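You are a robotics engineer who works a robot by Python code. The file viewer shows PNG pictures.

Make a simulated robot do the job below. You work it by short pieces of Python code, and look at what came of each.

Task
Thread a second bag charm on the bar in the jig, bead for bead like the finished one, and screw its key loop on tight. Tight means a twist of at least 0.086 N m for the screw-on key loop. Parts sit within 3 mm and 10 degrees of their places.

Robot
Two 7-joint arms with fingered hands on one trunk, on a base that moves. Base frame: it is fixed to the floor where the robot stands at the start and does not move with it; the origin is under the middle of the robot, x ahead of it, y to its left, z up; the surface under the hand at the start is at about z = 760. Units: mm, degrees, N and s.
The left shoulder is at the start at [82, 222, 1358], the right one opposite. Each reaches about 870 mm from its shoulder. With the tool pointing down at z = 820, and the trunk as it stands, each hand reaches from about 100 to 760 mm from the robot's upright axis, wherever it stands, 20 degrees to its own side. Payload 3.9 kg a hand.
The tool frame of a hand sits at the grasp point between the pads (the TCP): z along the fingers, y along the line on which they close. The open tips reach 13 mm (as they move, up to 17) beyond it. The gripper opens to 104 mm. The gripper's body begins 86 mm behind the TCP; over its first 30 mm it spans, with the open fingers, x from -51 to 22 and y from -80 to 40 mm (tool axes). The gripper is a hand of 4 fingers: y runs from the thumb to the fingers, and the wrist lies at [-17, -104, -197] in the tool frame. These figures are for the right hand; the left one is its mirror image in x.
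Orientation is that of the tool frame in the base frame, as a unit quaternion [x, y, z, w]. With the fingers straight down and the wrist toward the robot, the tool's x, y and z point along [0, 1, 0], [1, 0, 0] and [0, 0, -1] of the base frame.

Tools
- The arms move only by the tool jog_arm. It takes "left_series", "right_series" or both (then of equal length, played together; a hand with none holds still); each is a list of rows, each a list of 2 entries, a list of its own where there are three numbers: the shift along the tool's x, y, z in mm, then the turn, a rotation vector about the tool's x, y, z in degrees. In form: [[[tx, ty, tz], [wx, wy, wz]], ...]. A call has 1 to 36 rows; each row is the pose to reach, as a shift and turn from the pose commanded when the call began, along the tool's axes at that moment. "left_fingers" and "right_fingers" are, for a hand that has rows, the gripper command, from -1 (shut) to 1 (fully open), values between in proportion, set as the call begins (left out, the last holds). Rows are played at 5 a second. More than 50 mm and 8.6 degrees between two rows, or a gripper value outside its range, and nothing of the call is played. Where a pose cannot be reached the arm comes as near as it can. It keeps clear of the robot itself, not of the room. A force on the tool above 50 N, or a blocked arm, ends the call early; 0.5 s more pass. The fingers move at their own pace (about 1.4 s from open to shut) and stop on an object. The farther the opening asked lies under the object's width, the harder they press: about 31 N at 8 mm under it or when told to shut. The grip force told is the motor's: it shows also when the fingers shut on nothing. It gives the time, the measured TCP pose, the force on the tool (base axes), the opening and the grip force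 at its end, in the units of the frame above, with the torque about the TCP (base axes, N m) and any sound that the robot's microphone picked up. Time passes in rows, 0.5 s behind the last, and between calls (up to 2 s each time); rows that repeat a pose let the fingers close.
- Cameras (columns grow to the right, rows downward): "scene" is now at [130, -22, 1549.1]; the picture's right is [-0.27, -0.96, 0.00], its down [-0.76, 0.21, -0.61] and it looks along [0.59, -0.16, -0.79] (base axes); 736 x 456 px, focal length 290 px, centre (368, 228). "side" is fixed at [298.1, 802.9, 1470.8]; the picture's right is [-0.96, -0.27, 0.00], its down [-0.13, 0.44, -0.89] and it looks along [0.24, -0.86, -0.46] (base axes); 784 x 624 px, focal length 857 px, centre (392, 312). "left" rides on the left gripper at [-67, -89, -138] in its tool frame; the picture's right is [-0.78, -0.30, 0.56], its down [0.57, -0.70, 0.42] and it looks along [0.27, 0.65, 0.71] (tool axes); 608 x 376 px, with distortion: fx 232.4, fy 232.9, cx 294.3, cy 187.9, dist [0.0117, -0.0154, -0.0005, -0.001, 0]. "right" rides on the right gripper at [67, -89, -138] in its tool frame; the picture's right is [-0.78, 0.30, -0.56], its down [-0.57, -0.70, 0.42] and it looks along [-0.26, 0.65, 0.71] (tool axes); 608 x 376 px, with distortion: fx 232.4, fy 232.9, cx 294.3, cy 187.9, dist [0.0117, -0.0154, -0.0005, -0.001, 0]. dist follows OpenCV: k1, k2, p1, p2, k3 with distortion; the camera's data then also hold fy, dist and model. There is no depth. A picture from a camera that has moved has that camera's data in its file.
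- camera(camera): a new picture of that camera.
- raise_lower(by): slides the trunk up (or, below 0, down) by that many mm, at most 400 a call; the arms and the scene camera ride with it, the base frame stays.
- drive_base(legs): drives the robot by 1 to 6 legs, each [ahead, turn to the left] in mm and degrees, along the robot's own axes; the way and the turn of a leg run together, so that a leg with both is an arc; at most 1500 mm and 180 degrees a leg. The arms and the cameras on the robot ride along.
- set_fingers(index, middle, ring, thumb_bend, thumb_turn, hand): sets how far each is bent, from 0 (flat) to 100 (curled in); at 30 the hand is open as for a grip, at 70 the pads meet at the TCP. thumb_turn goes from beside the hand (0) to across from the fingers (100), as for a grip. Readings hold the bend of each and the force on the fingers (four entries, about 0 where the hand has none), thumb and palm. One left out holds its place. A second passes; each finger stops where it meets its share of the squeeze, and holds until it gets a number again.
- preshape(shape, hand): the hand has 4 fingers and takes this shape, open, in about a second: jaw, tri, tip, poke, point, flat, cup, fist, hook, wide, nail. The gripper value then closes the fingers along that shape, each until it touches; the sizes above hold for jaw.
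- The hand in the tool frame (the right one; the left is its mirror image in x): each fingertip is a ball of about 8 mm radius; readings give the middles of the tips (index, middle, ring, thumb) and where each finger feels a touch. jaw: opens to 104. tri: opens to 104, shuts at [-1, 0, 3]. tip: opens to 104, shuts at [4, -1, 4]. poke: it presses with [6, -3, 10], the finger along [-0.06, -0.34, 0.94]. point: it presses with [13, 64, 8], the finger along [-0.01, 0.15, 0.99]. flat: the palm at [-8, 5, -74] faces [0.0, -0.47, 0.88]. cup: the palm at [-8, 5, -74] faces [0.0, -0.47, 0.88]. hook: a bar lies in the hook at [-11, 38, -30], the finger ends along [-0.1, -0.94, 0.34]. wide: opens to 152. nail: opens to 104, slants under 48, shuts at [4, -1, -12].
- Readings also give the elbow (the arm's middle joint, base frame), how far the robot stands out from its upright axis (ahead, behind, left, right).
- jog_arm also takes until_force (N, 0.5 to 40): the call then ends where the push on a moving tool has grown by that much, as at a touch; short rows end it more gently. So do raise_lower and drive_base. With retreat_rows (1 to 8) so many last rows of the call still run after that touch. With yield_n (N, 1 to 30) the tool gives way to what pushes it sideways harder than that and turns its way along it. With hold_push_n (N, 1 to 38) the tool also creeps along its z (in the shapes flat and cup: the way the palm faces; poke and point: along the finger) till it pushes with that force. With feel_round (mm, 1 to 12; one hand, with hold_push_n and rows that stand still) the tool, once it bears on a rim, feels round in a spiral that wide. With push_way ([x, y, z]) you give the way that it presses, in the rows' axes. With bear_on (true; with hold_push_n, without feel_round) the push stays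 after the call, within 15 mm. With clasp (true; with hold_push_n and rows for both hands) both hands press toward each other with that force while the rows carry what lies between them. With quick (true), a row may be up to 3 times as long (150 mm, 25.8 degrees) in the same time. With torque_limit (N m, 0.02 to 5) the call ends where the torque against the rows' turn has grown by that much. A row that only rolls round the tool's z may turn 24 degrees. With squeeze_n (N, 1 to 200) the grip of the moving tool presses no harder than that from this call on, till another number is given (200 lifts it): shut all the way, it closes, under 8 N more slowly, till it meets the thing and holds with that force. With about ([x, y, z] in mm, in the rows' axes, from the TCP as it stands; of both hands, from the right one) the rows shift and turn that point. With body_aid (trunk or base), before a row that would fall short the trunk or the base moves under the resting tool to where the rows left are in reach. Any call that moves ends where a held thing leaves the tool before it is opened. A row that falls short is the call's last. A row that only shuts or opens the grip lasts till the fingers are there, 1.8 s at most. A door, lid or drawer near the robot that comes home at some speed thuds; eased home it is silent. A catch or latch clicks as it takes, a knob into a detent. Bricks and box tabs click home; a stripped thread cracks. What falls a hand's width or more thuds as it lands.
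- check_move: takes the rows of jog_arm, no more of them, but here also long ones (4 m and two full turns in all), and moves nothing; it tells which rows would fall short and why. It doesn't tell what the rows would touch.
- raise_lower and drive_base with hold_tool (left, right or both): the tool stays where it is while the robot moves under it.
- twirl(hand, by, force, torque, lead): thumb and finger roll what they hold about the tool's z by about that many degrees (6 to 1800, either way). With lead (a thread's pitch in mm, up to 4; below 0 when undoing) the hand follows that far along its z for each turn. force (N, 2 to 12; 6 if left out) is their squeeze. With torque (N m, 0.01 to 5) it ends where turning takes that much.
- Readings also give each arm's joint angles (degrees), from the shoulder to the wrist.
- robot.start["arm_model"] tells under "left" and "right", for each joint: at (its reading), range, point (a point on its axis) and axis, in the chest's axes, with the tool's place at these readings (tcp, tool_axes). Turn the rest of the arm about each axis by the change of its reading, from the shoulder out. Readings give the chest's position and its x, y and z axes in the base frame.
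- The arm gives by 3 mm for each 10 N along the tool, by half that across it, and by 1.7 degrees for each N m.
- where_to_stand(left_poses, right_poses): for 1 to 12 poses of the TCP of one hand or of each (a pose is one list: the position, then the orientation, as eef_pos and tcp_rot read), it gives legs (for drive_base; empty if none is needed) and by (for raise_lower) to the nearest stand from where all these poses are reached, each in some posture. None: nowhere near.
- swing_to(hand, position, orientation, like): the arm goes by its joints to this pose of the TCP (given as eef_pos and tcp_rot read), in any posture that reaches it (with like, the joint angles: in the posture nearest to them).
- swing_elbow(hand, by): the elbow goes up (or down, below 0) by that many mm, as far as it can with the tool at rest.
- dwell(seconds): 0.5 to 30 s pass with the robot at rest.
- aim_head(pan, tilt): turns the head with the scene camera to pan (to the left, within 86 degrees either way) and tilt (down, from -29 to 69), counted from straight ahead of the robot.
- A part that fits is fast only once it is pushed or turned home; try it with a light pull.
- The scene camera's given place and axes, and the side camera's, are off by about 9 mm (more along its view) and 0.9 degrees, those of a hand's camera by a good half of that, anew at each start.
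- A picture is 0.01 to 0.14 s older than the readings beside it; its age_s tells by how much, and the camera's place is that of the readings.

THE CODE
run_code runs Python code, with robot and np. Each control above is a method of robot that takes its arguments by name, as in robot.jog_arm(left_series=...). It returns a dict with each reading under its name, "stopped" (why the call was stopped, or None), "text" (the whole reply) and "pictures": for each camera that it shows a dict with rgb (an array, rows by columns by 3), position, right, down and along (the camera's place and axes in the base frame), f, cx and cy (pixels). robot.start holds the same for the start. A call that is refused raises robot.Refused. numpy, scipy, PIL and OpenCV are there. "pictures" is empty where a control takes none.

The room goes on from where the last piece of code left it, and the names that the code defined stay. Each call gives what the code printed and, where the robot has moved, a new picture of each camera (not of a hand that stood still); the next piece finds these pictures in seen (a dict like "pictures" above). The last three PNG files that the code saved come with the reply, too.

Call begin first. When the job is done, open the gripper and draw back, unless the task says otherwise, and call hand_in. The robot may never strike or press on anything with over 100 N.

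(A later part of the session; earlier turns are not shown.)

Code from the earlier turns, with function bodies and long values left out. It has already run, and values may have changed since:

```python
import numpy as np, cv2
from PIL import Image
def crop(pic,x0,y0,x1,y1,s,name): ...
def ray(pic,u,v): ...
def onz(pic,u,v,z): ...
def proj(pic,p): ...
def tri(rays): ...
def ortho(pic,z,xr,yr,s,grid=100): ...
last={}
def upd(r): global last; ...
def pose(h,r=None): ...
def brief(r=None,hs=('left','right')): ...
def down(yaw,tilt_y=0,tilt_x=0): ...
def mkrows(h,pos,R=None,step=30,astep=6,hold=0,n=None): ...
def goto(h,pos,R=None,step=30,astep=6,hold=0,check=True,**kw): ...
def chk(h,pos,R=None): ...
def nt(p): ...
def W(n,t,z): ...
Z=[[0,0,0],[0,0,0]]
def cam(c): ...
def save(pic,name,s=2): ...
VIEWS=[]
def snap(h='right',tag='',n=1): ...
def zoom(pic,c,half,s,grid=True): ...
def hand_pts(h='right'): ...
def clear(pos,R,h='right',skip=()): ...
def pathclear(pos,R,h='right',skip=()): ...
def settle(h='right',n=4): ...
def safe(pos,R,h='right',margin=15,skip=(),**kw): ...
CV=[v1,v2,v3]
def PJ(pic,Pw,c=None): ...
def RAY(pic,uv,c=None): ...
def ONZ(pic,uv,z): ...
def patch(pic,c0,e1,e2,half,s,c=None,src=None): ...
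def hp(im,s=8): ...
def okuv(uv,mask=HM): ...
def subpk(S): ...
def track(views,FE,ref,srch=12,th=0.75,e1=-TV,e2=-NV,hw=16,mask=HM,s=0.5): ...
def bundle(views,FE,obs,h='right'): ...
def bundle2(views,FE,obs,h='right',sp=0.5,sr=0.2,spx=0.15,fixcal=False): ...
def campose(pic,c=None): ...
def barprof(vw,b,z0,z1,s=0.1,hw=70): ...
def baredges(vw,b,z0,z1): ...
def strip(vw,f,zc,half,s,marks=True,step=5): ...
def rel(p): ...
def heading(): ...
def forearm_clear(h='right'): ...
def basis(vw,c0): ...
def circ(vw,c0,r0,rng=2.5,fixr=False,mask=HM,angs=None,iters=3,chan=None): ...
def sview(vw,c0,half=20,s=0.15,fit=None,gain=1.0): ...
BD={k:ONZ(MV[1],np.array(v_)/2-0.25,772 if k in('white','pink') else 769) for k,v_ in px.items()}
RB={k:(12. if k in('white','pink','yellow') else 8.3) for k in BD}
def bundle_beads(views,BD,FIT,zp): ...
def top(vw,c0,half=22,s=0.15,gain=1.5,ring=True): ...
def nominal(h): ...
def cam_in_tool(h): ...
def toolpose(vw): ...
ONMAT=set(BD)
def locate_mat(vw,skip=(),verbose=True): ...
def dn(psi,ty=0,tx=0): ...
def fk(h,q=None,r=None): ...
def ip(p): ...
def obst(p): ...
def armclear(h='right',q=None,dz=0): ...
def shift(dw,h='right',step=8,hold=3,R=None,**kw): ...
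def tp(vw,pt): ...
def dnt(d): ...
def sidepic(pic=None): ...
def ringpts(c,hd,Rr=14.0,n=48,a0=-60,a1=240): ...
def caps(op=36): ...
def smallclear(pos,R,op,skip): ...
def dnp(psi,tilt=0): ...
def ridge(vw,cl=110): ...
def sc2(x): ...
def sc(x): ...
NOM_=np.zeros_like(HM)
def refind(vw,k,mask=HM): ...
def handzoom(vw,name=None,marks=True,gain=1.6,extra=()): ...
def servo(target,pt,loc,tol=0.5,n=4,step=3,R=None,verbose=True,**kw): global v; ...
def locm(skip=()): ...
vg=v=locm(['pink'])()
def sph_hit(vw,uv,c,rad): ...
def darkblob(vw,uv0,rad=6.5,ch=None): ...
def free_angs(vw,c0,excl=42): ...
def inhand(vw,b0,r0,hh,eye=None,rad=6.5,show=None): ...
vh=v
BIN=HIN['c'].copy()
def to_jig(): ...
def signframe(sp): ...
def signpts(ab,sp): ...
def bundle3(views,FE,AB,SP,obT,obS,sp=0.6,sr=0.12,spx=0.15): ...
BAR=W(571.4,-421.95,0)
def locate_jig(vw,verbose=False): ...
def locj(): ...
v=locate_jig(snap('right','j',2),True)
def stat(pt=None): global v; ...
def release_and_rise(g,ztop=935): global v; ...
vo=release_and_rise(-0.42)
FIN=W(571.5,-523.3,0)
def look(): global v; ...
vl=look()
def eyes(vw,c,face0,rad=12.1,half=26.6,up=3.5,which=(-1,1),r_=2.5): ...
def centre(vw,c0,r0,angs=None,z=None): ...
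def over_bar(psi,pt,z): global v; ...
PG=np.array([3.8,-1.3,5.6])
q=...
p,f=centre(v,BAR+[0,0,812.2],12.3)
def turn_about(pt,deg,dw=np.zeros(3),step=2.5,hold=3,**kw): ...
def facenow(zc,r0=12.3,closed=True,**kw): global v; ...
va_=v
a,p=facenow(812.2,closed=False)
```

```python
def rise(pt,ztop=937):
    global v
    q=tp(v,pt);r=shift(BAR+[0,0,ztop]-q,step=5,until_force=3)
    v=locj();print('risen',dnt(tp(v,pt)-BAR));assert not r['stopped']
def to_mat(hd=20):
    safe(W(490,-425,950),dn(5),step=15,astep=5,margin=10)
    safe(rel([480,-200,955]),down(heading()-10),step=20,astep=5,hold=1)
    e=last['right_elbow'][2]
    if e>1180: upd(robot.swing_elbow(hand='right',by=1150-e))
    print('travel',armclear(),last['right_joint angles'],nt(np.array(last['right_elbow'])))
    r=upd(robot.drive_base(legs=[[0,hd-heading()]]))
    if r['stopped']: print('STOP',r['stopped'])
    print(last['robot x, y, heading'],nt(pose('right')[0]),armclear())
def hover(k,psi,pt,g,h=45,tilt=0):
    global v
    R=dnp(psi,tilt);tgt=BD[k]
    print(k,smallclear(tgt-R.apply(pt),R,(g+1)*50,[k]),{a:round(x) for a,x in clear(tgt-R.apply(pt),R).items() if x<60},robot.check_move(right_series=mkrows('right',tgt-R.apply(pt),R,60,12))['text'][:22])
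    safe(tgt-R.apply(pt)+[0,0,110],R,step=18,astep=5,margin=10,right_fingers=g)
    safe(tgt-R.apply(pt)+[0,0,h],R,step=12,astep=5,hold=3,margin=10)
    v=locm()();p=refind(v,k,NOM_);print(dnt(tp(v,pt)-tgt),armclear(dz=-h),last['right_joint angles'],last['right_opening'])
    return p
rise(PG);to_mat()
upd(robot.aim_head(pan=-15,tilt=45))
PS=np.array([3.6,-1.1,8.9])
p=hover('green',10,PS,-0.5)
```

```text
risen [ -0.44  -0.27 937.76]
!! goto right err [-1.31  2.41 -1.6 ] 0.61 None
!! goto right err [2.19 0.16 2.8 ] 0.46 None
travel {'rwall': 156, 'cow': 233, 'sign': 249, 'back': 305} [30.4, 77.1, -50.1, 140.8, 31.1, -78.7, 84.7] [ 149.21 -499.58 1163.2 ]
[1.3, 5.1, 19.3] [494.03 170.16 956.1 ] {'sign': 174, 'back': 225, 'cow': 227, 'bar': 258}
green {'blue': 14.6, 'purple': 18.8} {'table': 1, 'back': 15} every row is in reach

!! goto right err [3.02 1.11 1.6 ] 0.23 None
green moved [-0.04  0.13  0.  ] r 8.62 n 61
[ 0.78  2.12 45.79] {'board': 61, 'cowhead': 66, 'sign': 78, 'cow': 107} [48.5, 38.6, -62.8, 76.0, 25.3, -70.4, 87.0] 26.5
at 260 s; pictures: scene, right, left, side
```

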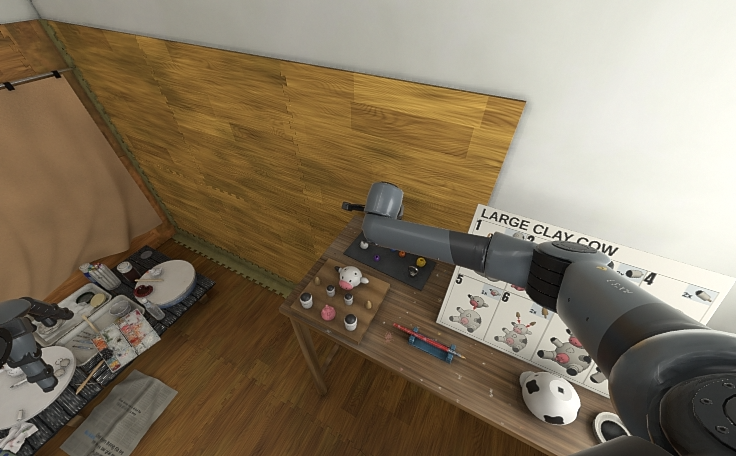

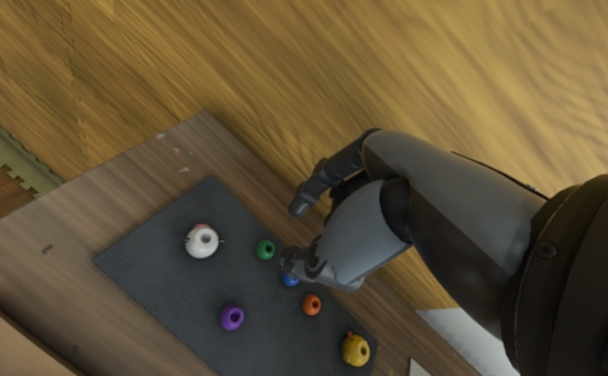

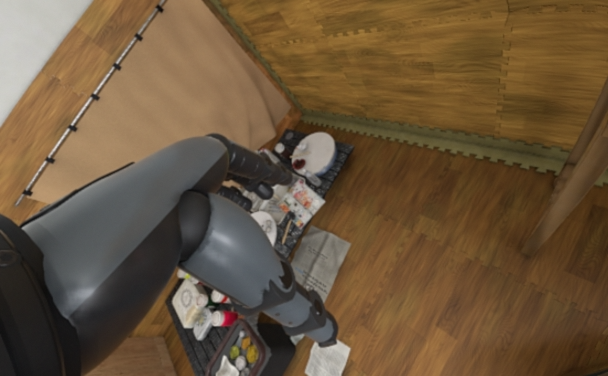

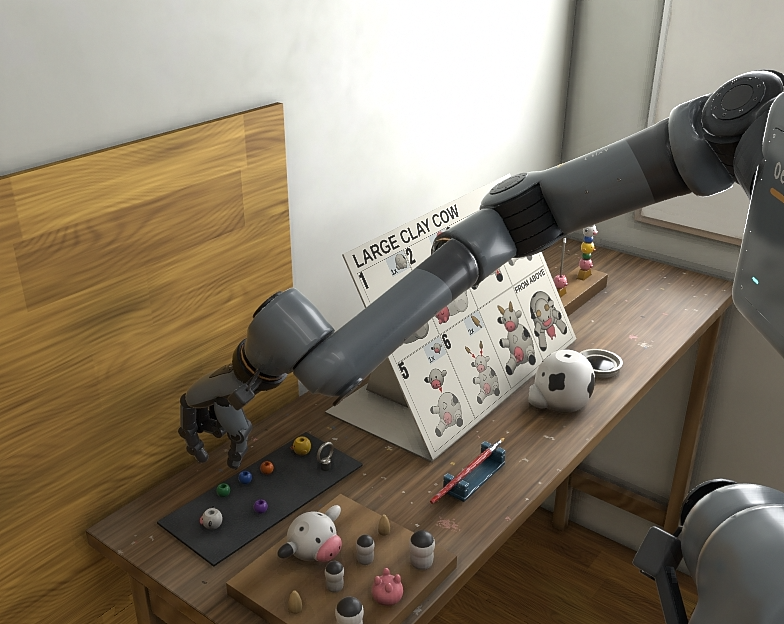

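```python
def approach(k,pt,tol=0.55):
    global v
    tgt=BD[k].copy()
    servo(tgt+[0,0,20],pt,locm([k]),tol=1.0,n=1,step=5,verbose=False)
    p=refind(v,k,NOM_);assert p is not None and np.linalg.norm(p-tgt)<1.2
    servo(tgt+[0,0,4],pt,locm([k]),tol=0.5,n=1,step=3,until_force=2.5)
    p=refind(v,k,NOM_);assert p is not None and np.linalg.norm(p-tgt)<1.2
    for i in range(7):
        e=p-tp(v,pt)
        if np.linalg.norm(e[:2])<tol and abs(e[2])<0.5: break
        shift(e*(1 if i==0 else 0.8),step=2,until_force=2);v=locm([k])()
        print('  err',dnt(tp(v,pt)-p),last.get('right_mean force'),last['right_finger forces'])
    return refind(v,k,NOM_)
p=approach('green',PS);v0=v
handzoom(v,'a.png',extra=[p]);
```

```text
green moved [0.12 0.12 0.  ] r 8.7 n 67
  servo err [ 0.06  1.25 -0.99]
green moved [-0.13  0.28  0.  ] r 8.77 n 69
  err [-0.31 -0.04 -1.16] [0.25, 0.37, 0.11] [0.0, 0.0, 0.0, 0.0, 0.0, 0.1]
  err [-0.35  0.24  0.06] [0.2, -0.26, 0.06] [0.1, 0.0, 0.0, 0.1, 0.0, 0.0]
green moved [0.08 0.15 0.  ] r 8.71 n 60
at 266 s; pictures: scene, right, side, a.png
```

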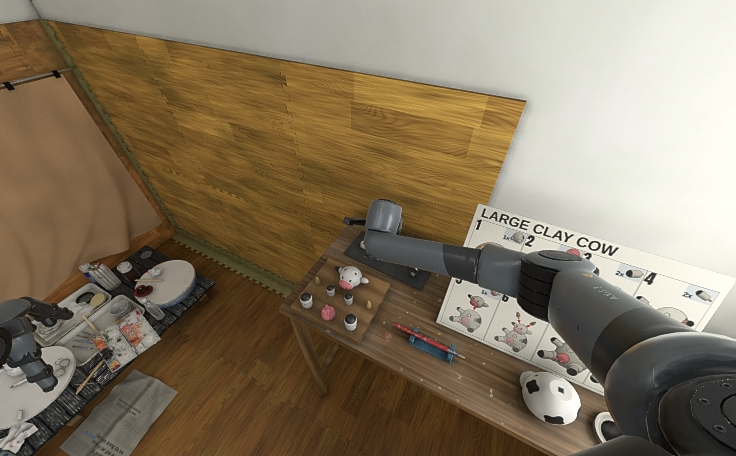

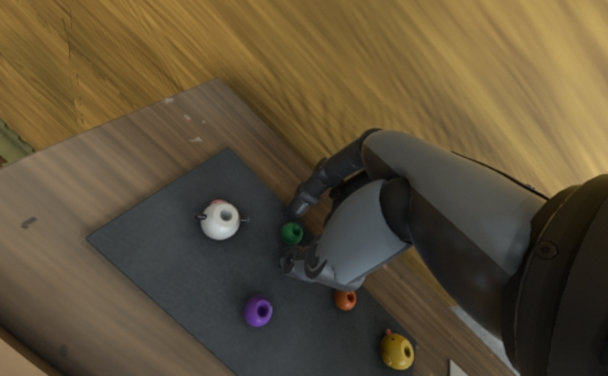

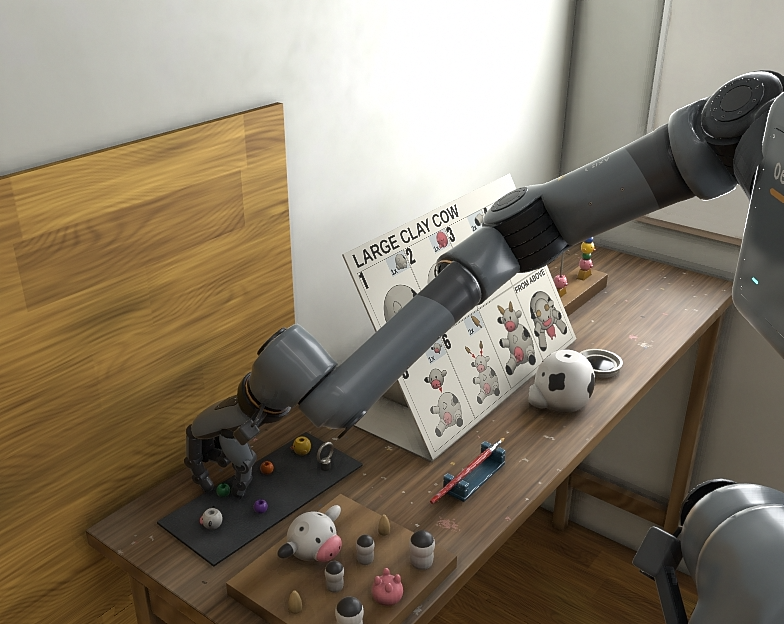

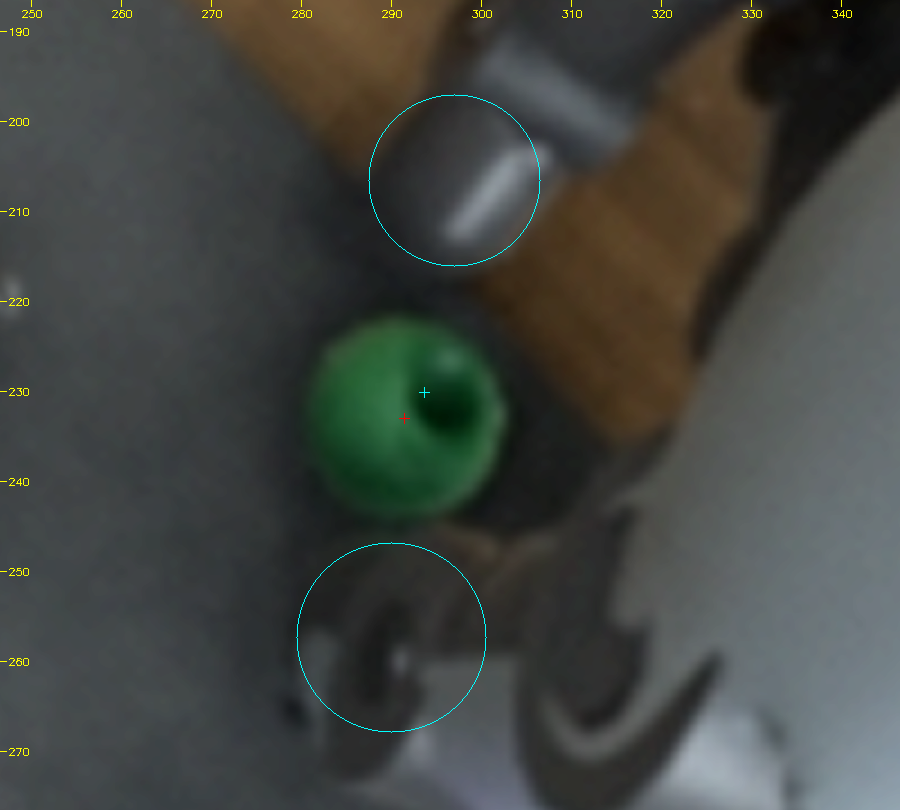

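```python
def grip(k,pt,hh,sq=4,lift=12,rad=6.0):
    global v,vg,vh,BIN
    v0=v;p0_=refind(v,k,NOM_);p,R=toolpose(v);b0=R.inv().apply(p0_-p)
    r=upd(robot.jog_arm(right_series=[Z]*8,right_fingers=-1,squeeze_n=sq))
    print(last['right_opening'],last['right_fingertips'],last.get('right_touch'),last['right_finger forces'],last.get('right_mean force'))
    vg=v=locm([k])();p,R=toolpose(v)
    f=circ(v,p0_,RB[k]+0.3,2.5,mask=NOM_,angs=free_angs(v,p0_));pg=ONZ(v,f['uv'],BD[k][2]);print('shifted',dnt(pg-p0_))
    BIN=R.inv().apply(pg-p)
    a=inhand(v0,b0,RB[k]+.3,hh,rad=rad);b=inhand(vg,BIN,RB[k]+.3,hh,rad=rad)
    ONMAT.discard(k)
    shift(np.array([0,0,float(lift)]),step=3);vh=v=locm()()
    c=inhand(vh,BIN,RB[k]+.3,hh,rad=rad);BIN=c['c'].copy()
    print(last['right_fingertips'],last.get('right_touch'),last['right_finger forces'])
    Image.fromarray(np.hstack([sview(x,tp(x,b0),18,0.06,y['f'],1.8) for x,y in ((v0,a),(vg,b),(vh,c))])).save('a.png')
    return a,b,c
abc=grip('green',PS,6.8,rad=5.5)
```

```text
green moved [0.08 0.15 0.  ] r 8.71 n 60
10.4 [[7.4, 10.1, 3.8], [-12.2, -4.3, -52.7], [-29.6, -6.2, -60.6], [0.3, -15.8, 2.7]] [[6.5, 3.4, 5.3], None, None, [0.5, -9.1, 4.8]] [2.6, 0.0, 0.1, 0.0, 2.5, 0.1] [0.13, 0.11, 0.28]
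shifted [-1.97 -0.95  0.  ]
c [ 3.16 -0.5   8.88] r 8.67 n 68 axis tilt(x,y) deg [ -3.   -10.56] hole px 3.3
c [ 2.57 -2.61  8.95] r 8.78 n 63 axis tilt(x,y) deg [ -2.9  -12.16] hole px 3.6
c [ 2.65 -2.81  9.11] r 8.78 n 65 axis tilt(x,y) deg [ -3.59 -11.44] hole px 3.6
[[7.4, 10.1, 3.8], [-12.2, -4.3, -52.7], [-29.6, -6.2, -60.6], [0.3, -15.8, 2.7]] [[5.9, 4.7, 5.9], None, None, [0.6, -9.0, 5.8]] [2.4, 0.0, 0.1, 0.0, 2.5, 0.0]
at 270 s; pictures: scene, right, side, a.png
```

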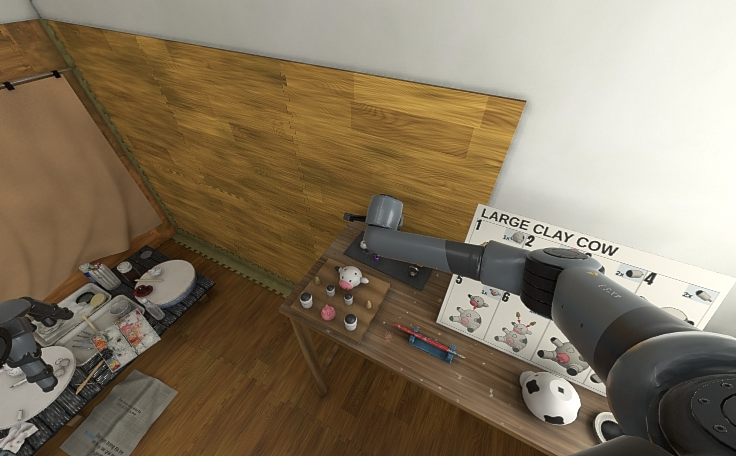

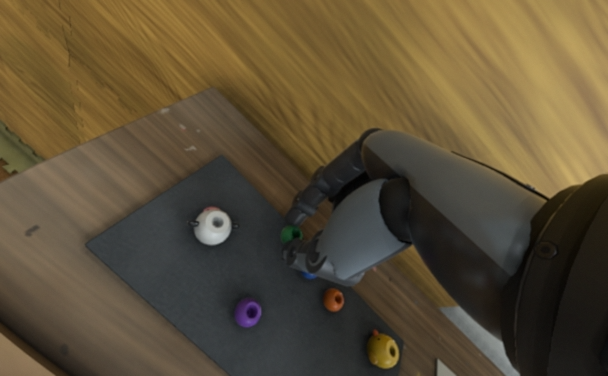

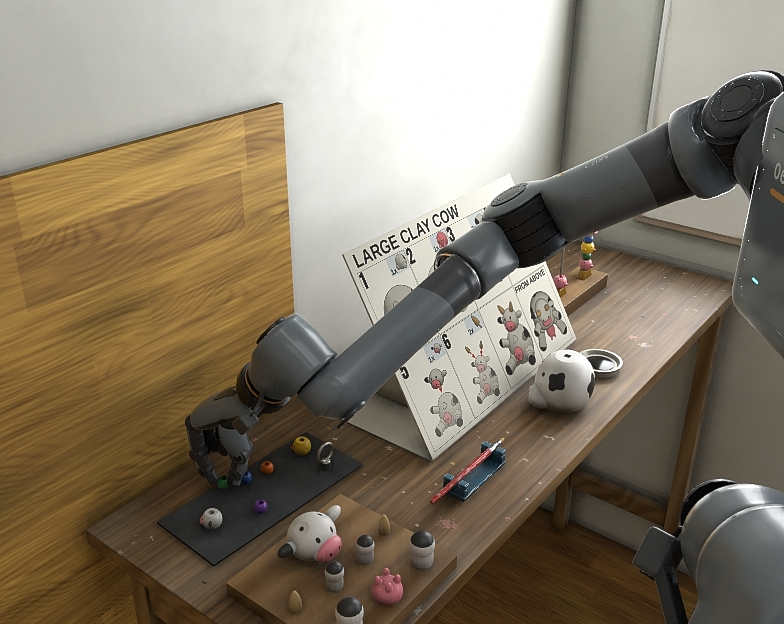

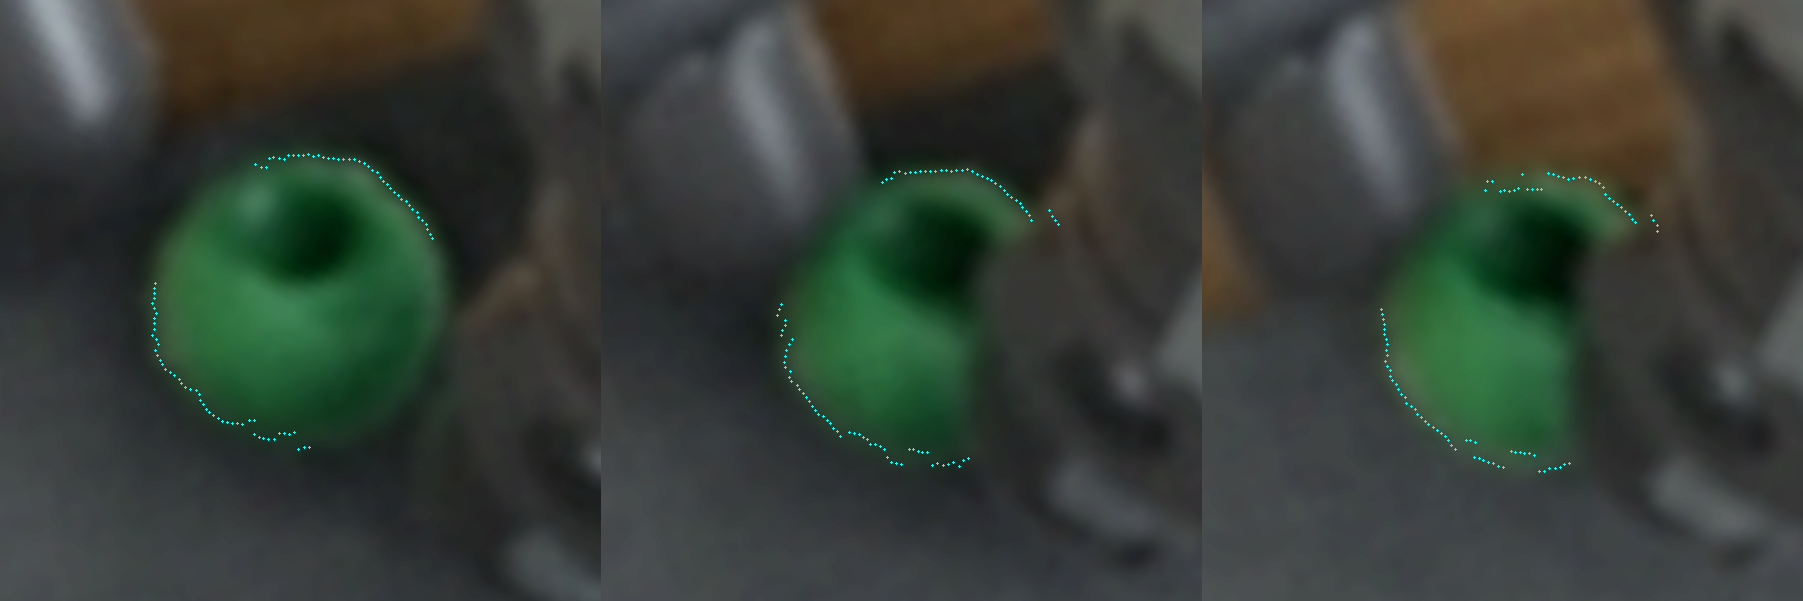

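```python
upd(robot.dwell(seconds=15))
v=locm()();c=inhand(v,BIN,8.7,6.8,rad=5.5);print(last['right_finger forces'],last.get('right_touch'),last['right_fingertips'])
Image.fromarray(np.hstack([handzoom(x,marks=False)[200:650,200:650] for x in (vh,v)])).save('a.png')
```

```text
c [ 3.08 -2.73  9.26] r 8.75 n 82 axis tilt(x,y) deg [ -5.54 -12.17] hole px 3.5
[2.3, 0.0, 0.1, 0.0, 2.3, 0.0] [[7.1, 4.3, 5.7], None, None, [1.7, -8.7, 4.3]] [[7.7, 11.8, 4.1], [-12.2, -4.3, -52.7], [-29.6, -6.2, -60.6], [0.3, -15.8, 2.7]]
at 285 s; pictures: scene, side, a.png
```

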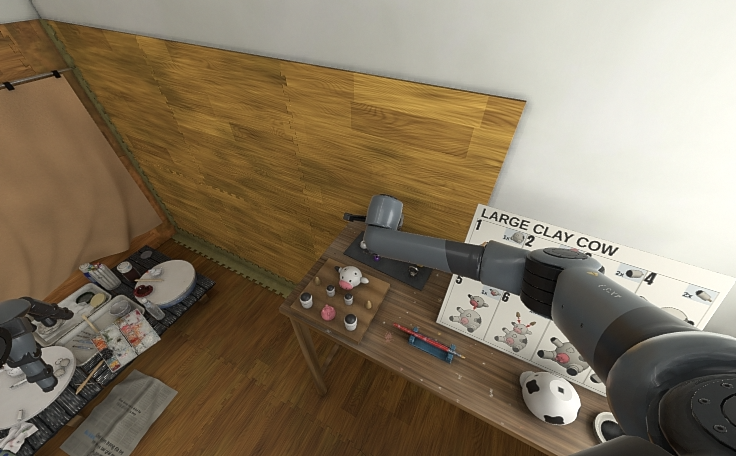

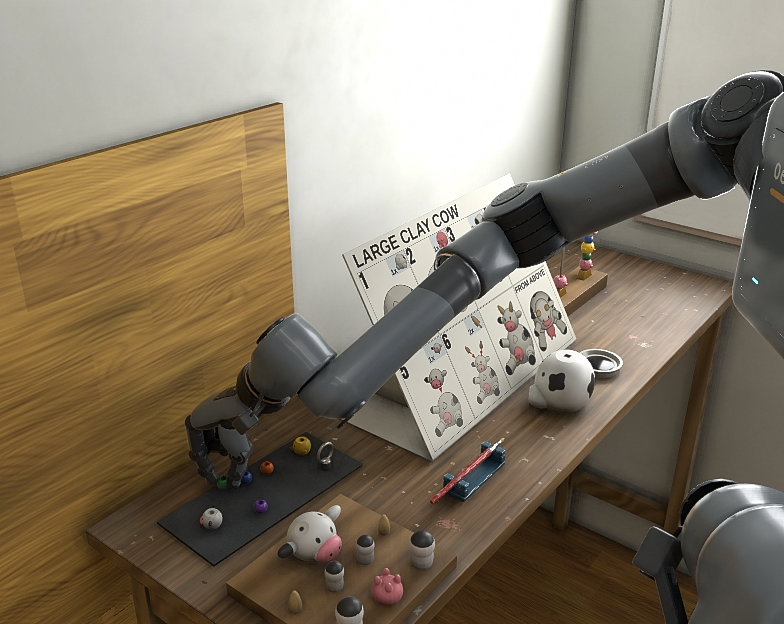

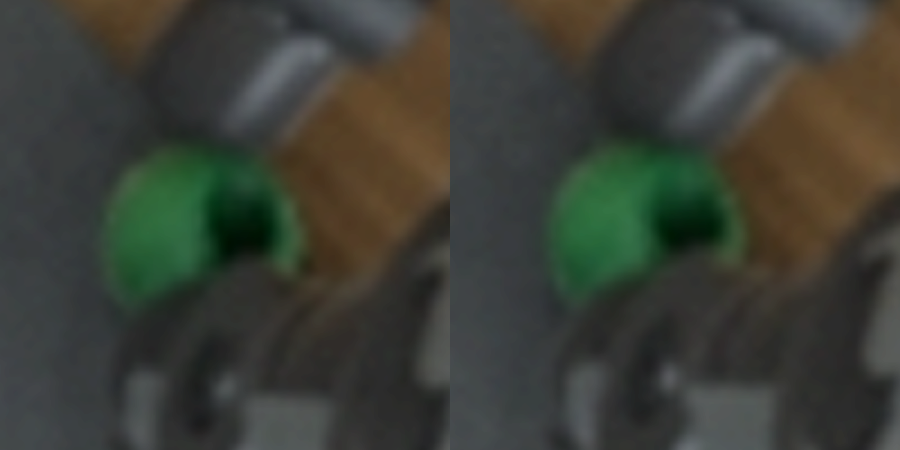

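```python
c1=c['c'].copy()
upd(robot.dwell(seconds=10))
v=locm()();c=inhand(v,BIN,8.7,6.8,rad=5.5);print(last['right_finger forces'],last.get('right_touch'),last['right_fingertips'])
assert np.linalg.norm(c['c']-c1)<0.5
vh=v;BIN=c['c'].copy()
def to_jig():
    p,R=pose('right')
    shift(np.array([0,0,40.]),step=8,hold=0)
    q=nt(p);safe(W(min(q[0],620),q[1],880),R,step=12,margin=8)
    safe(rel([490,-200,950]),down(heading()-12),step=18,astep=5,hold=1)
    print('travel',armclear(),last['right_joint angles'],nt(np.array(last['right_elbow'])))
    r=upd(robot.drive_base(legs=[[0,-25-heading()]]))
    if r['stopped']: print('STOP',r['stopped'])
    print(last['robot x, y, heading'],nt(pose('right')[0]),armclear(),last['right_finger forces'])
to_jig()
q=over_bar(20,BIN,925)
c=inhand(v,BIN,8.5,6.8,rad=5.5);print(last['right_finger forces'],last.get('right_touch'),last['right_fingertips'],dnt(q-BAR))
Image.fromarray(np.hstack([sview(x,tp(x,BIN),18,0.06,y,1.5) for x,y in ((vh,None),(v,c['f']))])).save('a.png')
```

```text
c [ 4.28 -1.68  9.17] r 7.66 n 62 axis tilt(x,y) deg [-17.67 -12.05] hole px 3.4
[2.6, 0.0, 0.0, 0.1, 2.6, 0.0] [[7.2, 4.6, 6.0], None, None, [1.1, -8.7, 5.7]] [[8.5, 10.9, 4.3], [-12.2, -4.3, -52.7], [-29.6, -6.2, -60.6], [-0.3, -14.9, 2.5]]
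Traceback (most recent call last):
  File "code59", line 5, in <module>
    assert np.linalg.norm(c['c']-c1)<0.5
           ^^^^^^^^^^^^^^^^^^^^^^^^^^^^^
AssertionError
at 295 s; pictures: scene, side
```

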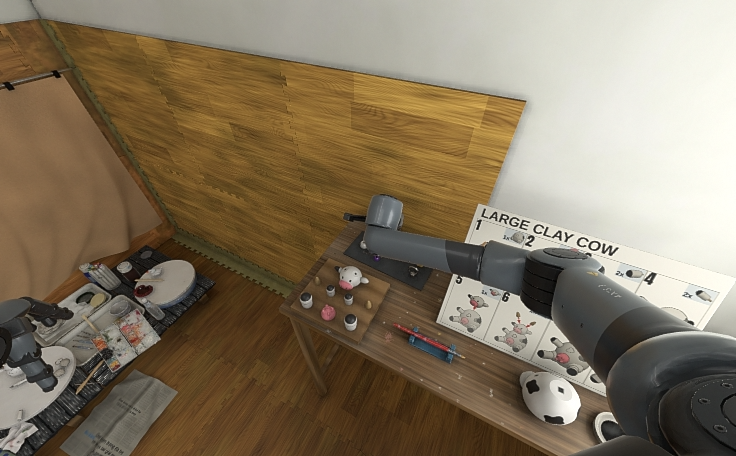

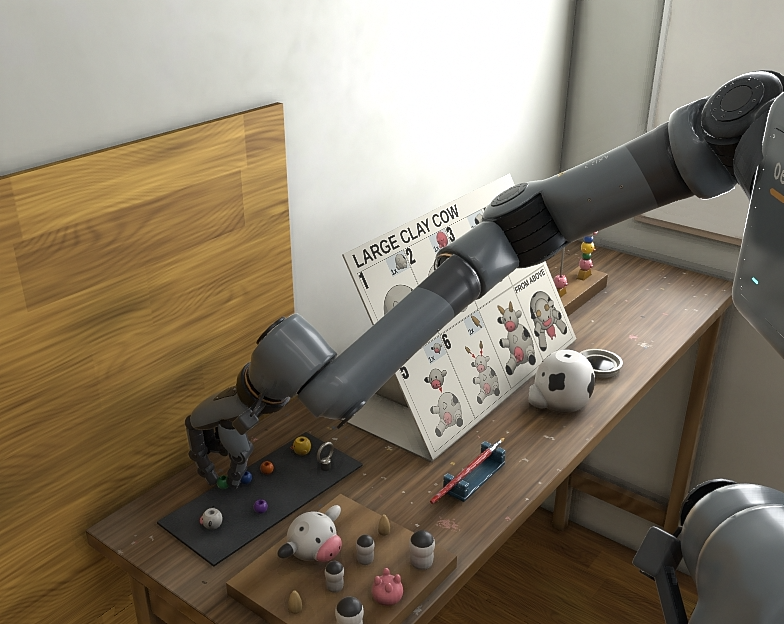

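```python
CH={'green':lambda s:(s[...,1]-0.5*(s[...,0]+s[...,2]))*3,'blue':lambda s:(s[...,2]-0.5*(s[...,0]+s[...,1]))*3,'yellow':lambda s:(0.5*(s[...,0]+s[...,1])-s[...,2])*1.5}
def inh(vw,b0,r0,k,fixr=True):
    p,R=toolpose(vw);c0=p+R.apply(b0)
    f=circ(vw,c0,r0,2,fixr=fixr,mask=NOM_,angs=free_angs(vw,c0,52),chan=CH.get(k));c=R.inv().apply(f['c']-p);print('inh',c,round(f['r'],2),f['n']);return c,f
seq=[vg,vh,VIEWS[-2],VIEWS[-1]]
fs=[inh(x,BIN,8.3,'green',False) for x in seq];fs=[inh(x,BIN,8.3,'green') for x in seq]
Image.fromarray(np.hstack([sview(x,tp(x,BIN),15,0.07,f[1],1.8) for x,f in zip(seq,fs)])).save('a.png')
```

```text
inh [ 2.29 -2.72  8.88] 8.48 46
inh [ 2.53 -2.55  8.89] 8.39 53
inh [ 2.72 -2.96  9.24] 8.63 52
inh [ 3.04 -2.03  8.81] 8.28 48
inh [ 2.48 -2.37  8.76] 8.3 46
inh [ 2.64 -2.43  8.87] 8.3 59
inh [ 2.92 -2.9   9.3 ] 8.3 34
inh [ 3.05 -2.07  8.84] 8.3 42
at 295 s; pictures: a.png
```

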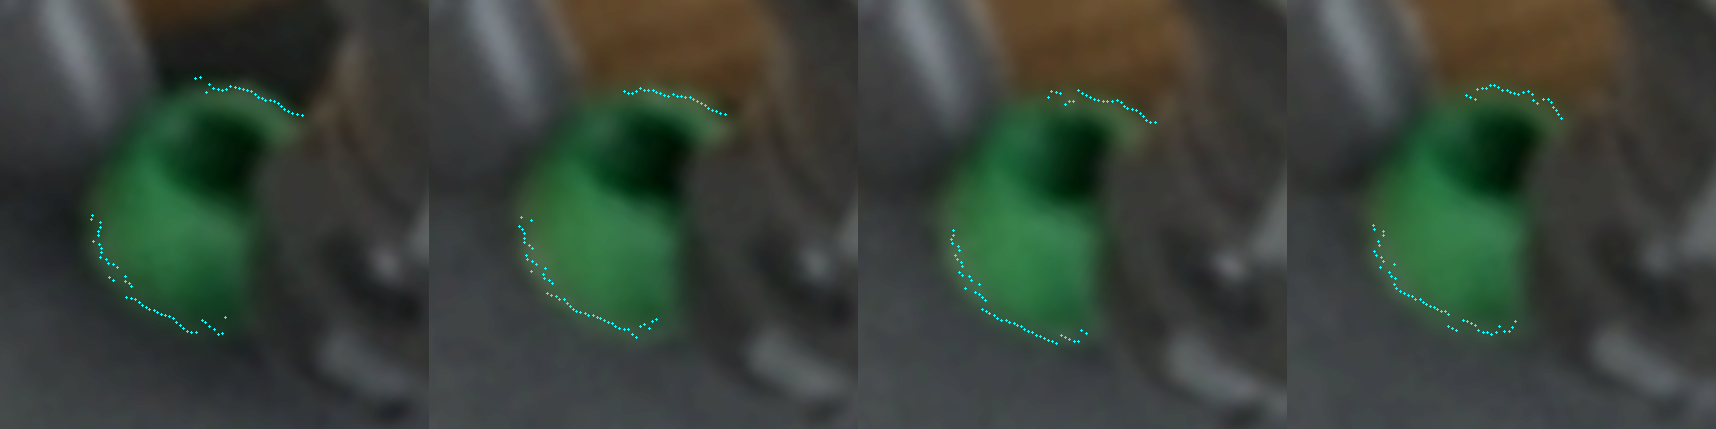

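```python
vh=VIEWS[-1];BIN=np.array([2.9,-2.3,8.9])
def to_jig():
    p,R=pose('right')
    shift(np.array([0,0,40.]),step=8,hold=0)
    q=nt(p);safe(W(min(q[0],620),q[1],880),R,step=12,margin=8)
    safe(rel([490,-200,950]),down(heading()-12),step=18,astep=5,hold=1)
    print('travel',armclear(),last['right_joint angles'],nt(np.array(last['right_elbow'])))
    r=upd(robot.drive_base(legs=[[0,-25-heading()]]))
    if r['stopped']: print('STOP',r['stopped'])
    print(last['robot x, y, heading'],nt(pose('right')[0]),armclear(),last['right_finger forces'])
to_jig()
q=over_bar(20,BIN,925)
c,f=inh(v,BIN,8.3,'green');print(last['right_finger forces'],last.get('right_touch'),last['right_fingertips'],dnt(q-BAR))
Image.fromarray(np.hstack([sview(x,tp(x,BIN),18,0.06,y,1.5) for x,y in ((vh,None),(v,f))])).save('a.png')
```

```text
!! goto right err [1.9  2.12 1.4 ] 0.0 None
!! goto right err [-0.47  2.71 -3.6 ] 0.35 None
travel {'sign': 165, 'cow': 210, 'back': 220, 'bar': 252} [31.4, 73.6, -51.7, 138.4, 29.2, -80.7, 85.7] [ 461.3  -234.68 1145.5 ]
[1.2, -2.1, -25.7] [ 479.01 -226.99  946.8 ] {'rwall': 160, 'cow': 220, 'sign': 237, 'back': 298} [2.9, 0.1, 0.1, 0.1, 2.7, 0.0]
!! goto right err [42.96 86.1   2.6 ] 10.18 stopped in row 12 (right hand): the held thing left the tool; the commanded pose is now the measured one
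!! goto right err [-2.46  0.52 -1.4 ] 0.56 None
inh [ 3.5  -2.76  9.47] 8.3 18
[0.0, 0.0, 0.0, 0.0, 0.1, 0.0] None [[7.0, 2.9, 3.5], [-11.4, -4.2, -53.3], [-29.6, -5.8, -61.5], [-0.4, -8.1, 1.7]] [  1.57  -0.06 924.  ]
at 312 s; pictures: scene, right, left, side, a.png
```

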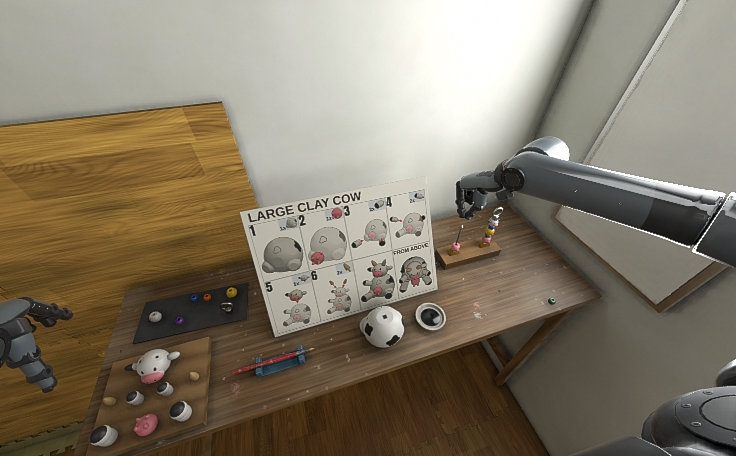

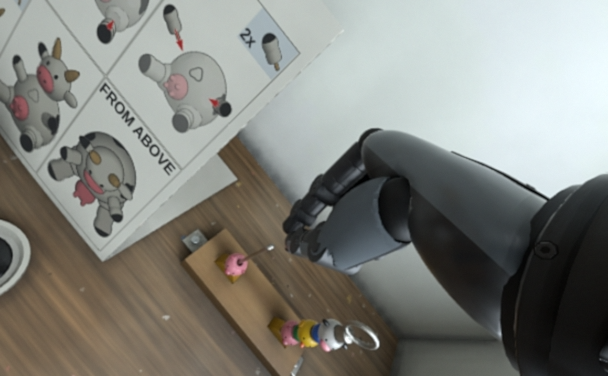

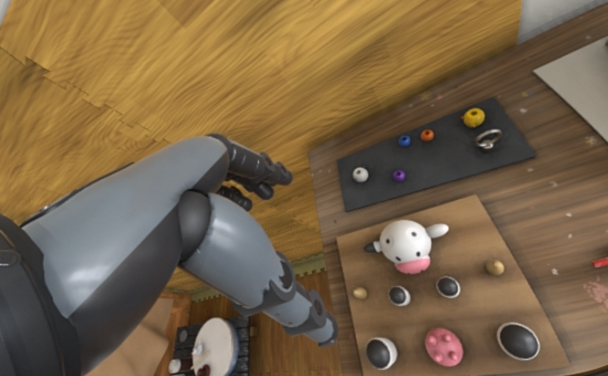

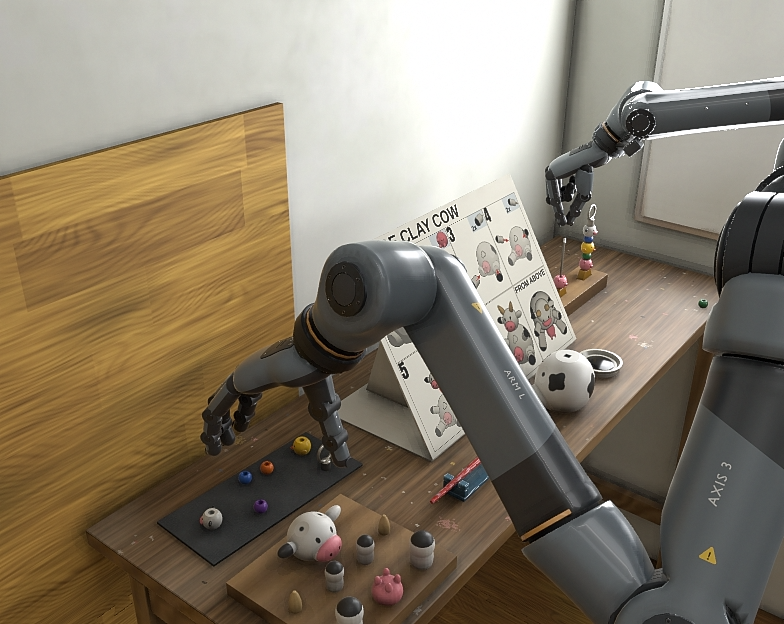

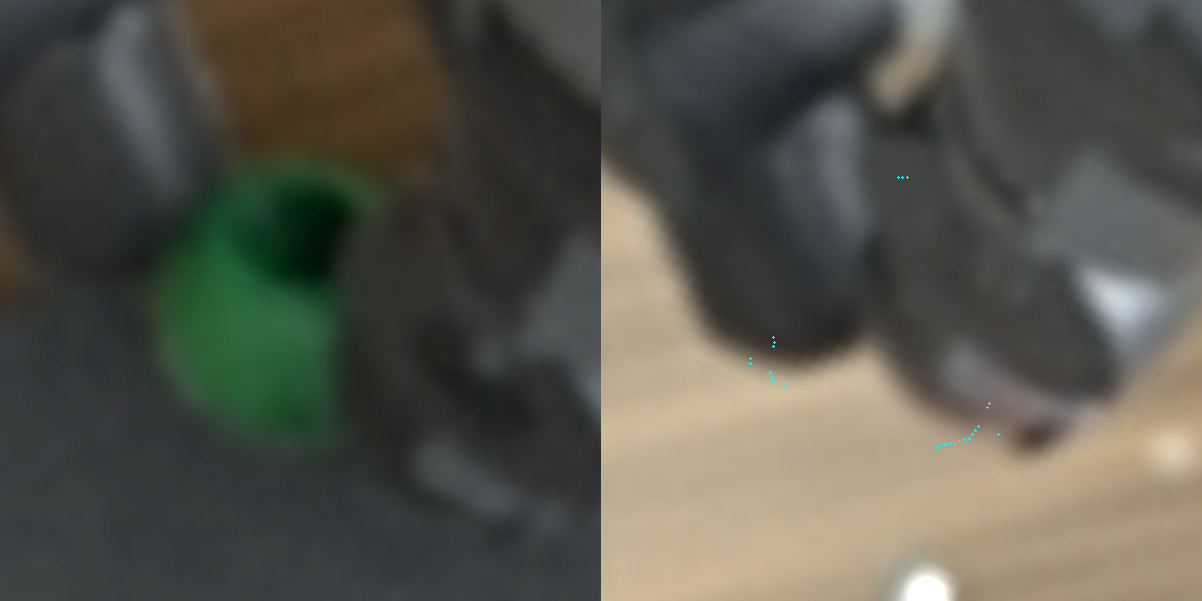

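```python
s1=seen['side'];sc1=seen['scene']
upd(robot.dwell(seconds=2))
s2=cam('side');sc2_=cam('scene')
Image.fromarray(np.hstack([zoom(s1,(703,303),(25,25),10)[0],zoom(s2,(703,303),(25,25),10)[0],zoom(sc2_,(552,300),(25,25),10)[0]])).save('a.png')
print(nt(ONZ(sidepic(s2),(703,303),767)),nt(onz(sc2_,552,300,767)))
print('table corner',nt(onz(sc2_,601,295,760)),nt(ONZ(sidepic(s2),(741,286),760)))
print(last['text'][-900:])
```

```text
[ 364.84 -592.39  767.  ] [ 359.71 -602.    767.  ]
table corner [ 333.39 -740.75  760.  ] [ 337.26 -723.28  760.  ]
, 14.6, 136.2, 23.2, -93.8, 25.1]
left_elbow: [208.3, 321.5, 966.0]
right_eef_pos: [373.5, -608.0, 933.6]
right_tcp_rot: [0.716, 0.698, -0.002, -0.001]
right_force: [0.0, -0.7, -0.4]
right_mean force: [-0.11, -0.01, 0.21]
right_wrist_torque: [-0.02, 0.03, 0.0]
right_opening: 0.1
right_gripper_force: 3.7
right_shape: tip
right_bend: [71.0, 98.0, 100.0, 71.0, 100.0]
right_finger forces: [0.1, 0.0, 0.1, 0.1, 0.0, 0.0]
right_fingertips: [[7.0, 2.9, 3.5], [-11.4, -4.2, -53.3], [-29.6, -5.8, -61.5], [-0.4, -8.1, 1.7]]
right_joint angles: [32.9, 84.3, -43.2, 101.3, 85.2, -42.1, 0.2]
right_elbow: [-61.3, -525.7, 1201.1]
trunk travel left (down, up): [-666.0, 274.0]
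robot x, y, heading: [1.2, -2.1, -25.6]
stands out: [653.0, 242.0, 471.0, 561.0]
chest position: [0.2, -0.1, 1212.0]
chest axes: [[0.9022, -0.4312, -0.0001], [0.4312, 0.9022, 0.0], [0.0001, -0.0001, 1.0]]
head pan, tilt: [-14.9, 44.9]
at 314 s; pictures: scene, side, a.png
```

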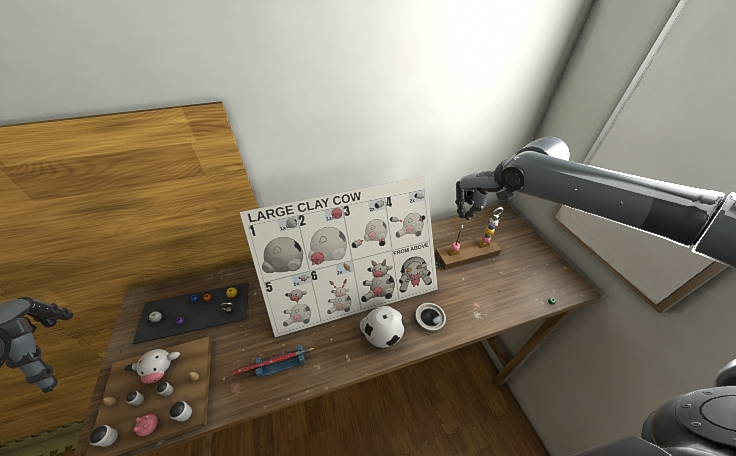

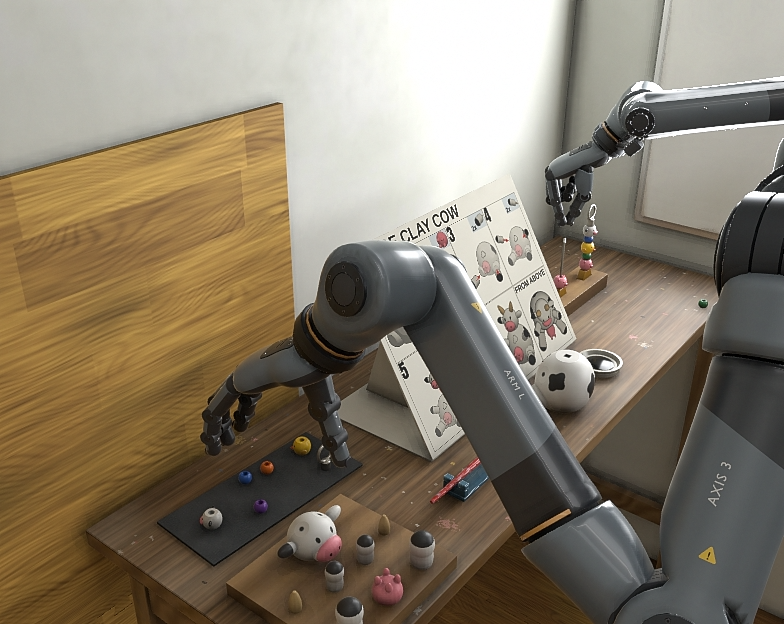

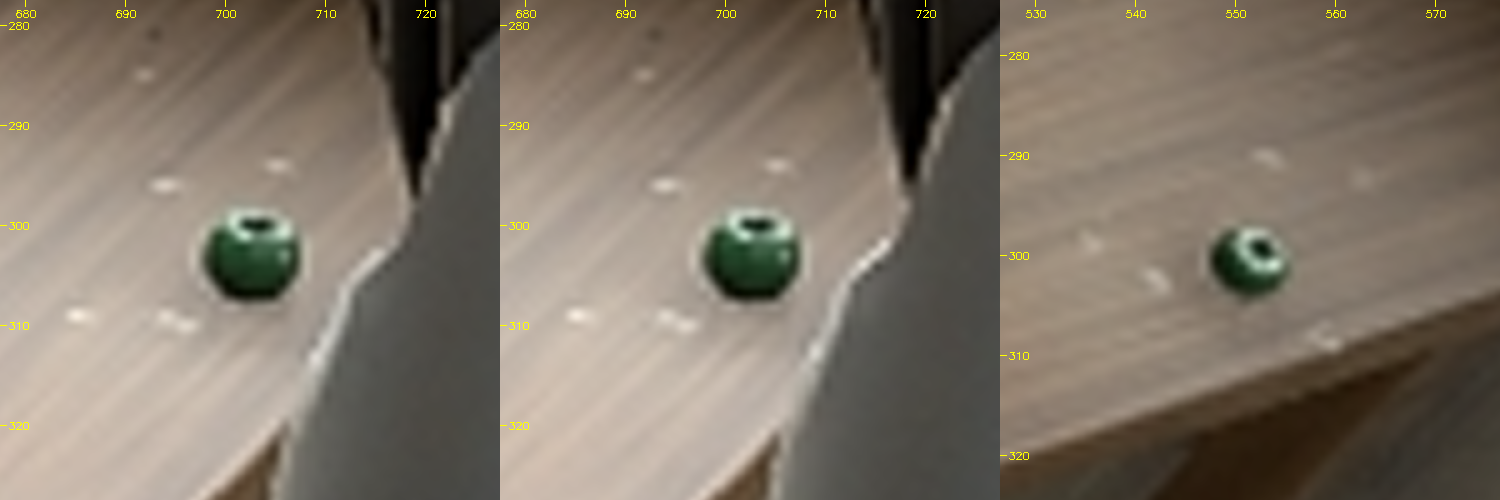

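```python
_safe0=safe
def safe(*a,**k):
    r=_safe0(*a,**k)
    assert not r['stopped'],r['stopped']
    return r
r=upd(robot.jog_arm(right_series=[Z]*4,right_fingers=-0.5))
G0=W(364,-595,766)
safe(W(490,-430,945),dn(5),step=15,astep=5,margin=10)
safe(W(420,-520,920),dn(-15),step=15,astep=5);print(armclear(),last['right_joint angles'])
e=last['right_elbow'][2]
if e>1150: upd(robot.swing_elbow(hand='right',by=1110-e))
print(armclear(),last['right_joint angles'])
safe(W(400,-590,850),dn(-35),step=15,astep=5,hold=3);g1=locate_jig(snap('right','g',3),True);print(armclear())
safe(W(364,-595,830),dn(-12),step=10,astep=5,hold=3);v=g2=locate_jig(snap('right','g',3),True);print(armclear(),armclear(dz=-60),last['right_joint angles'])
save(g1,'a.png');print(PJ(g1,G0),PJ(g2,G0))
```

```text
!! goto right err [ 3.66  0.05 -0.6 ] 0.34 None
!! goto right err [-2.32 -2.33 -0.8 ] 0.16 None
{'rwall': 140, 'fin': 257, 'table': 271, 'bar': 299} [17.0, 121.0, -63.6, 120.9, 26.5, -12.1, 90.3]
{'rwall': 119, 'fin': 263, 'table': 280, 'bar': 304} [107.3, 124.0, -144.5, 122.9, 44.5, -27.1, 56.1]
jig 14 0 [ 1.9   0.46 -0.91  0.02 -0.04  0.14] med 0.05196797349786664
{'rwall': 112, 'table': 208, 'fin': 220, 'bar': 270}
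!! goto right err [-0.6   4.53  6.6 ] 3.19 None
jig 14 0 [-1.54 -0.63 -1.49 -0.14  0.64  0.5 ] med 0.05338966902544939
{'rwall': 66, 'table': 197, 'fin': 254, 'bar': 313} {'rwall': 66, 'table': 137, 'fin': 232, 'bar': 290} [90.4, 115.4, -147.8, 103.7, 10.8, -0.3, 89.2]
[261.8  292.11] [263.26 247.42]
at 329 s; pictures: scene, right, side, a.png
```

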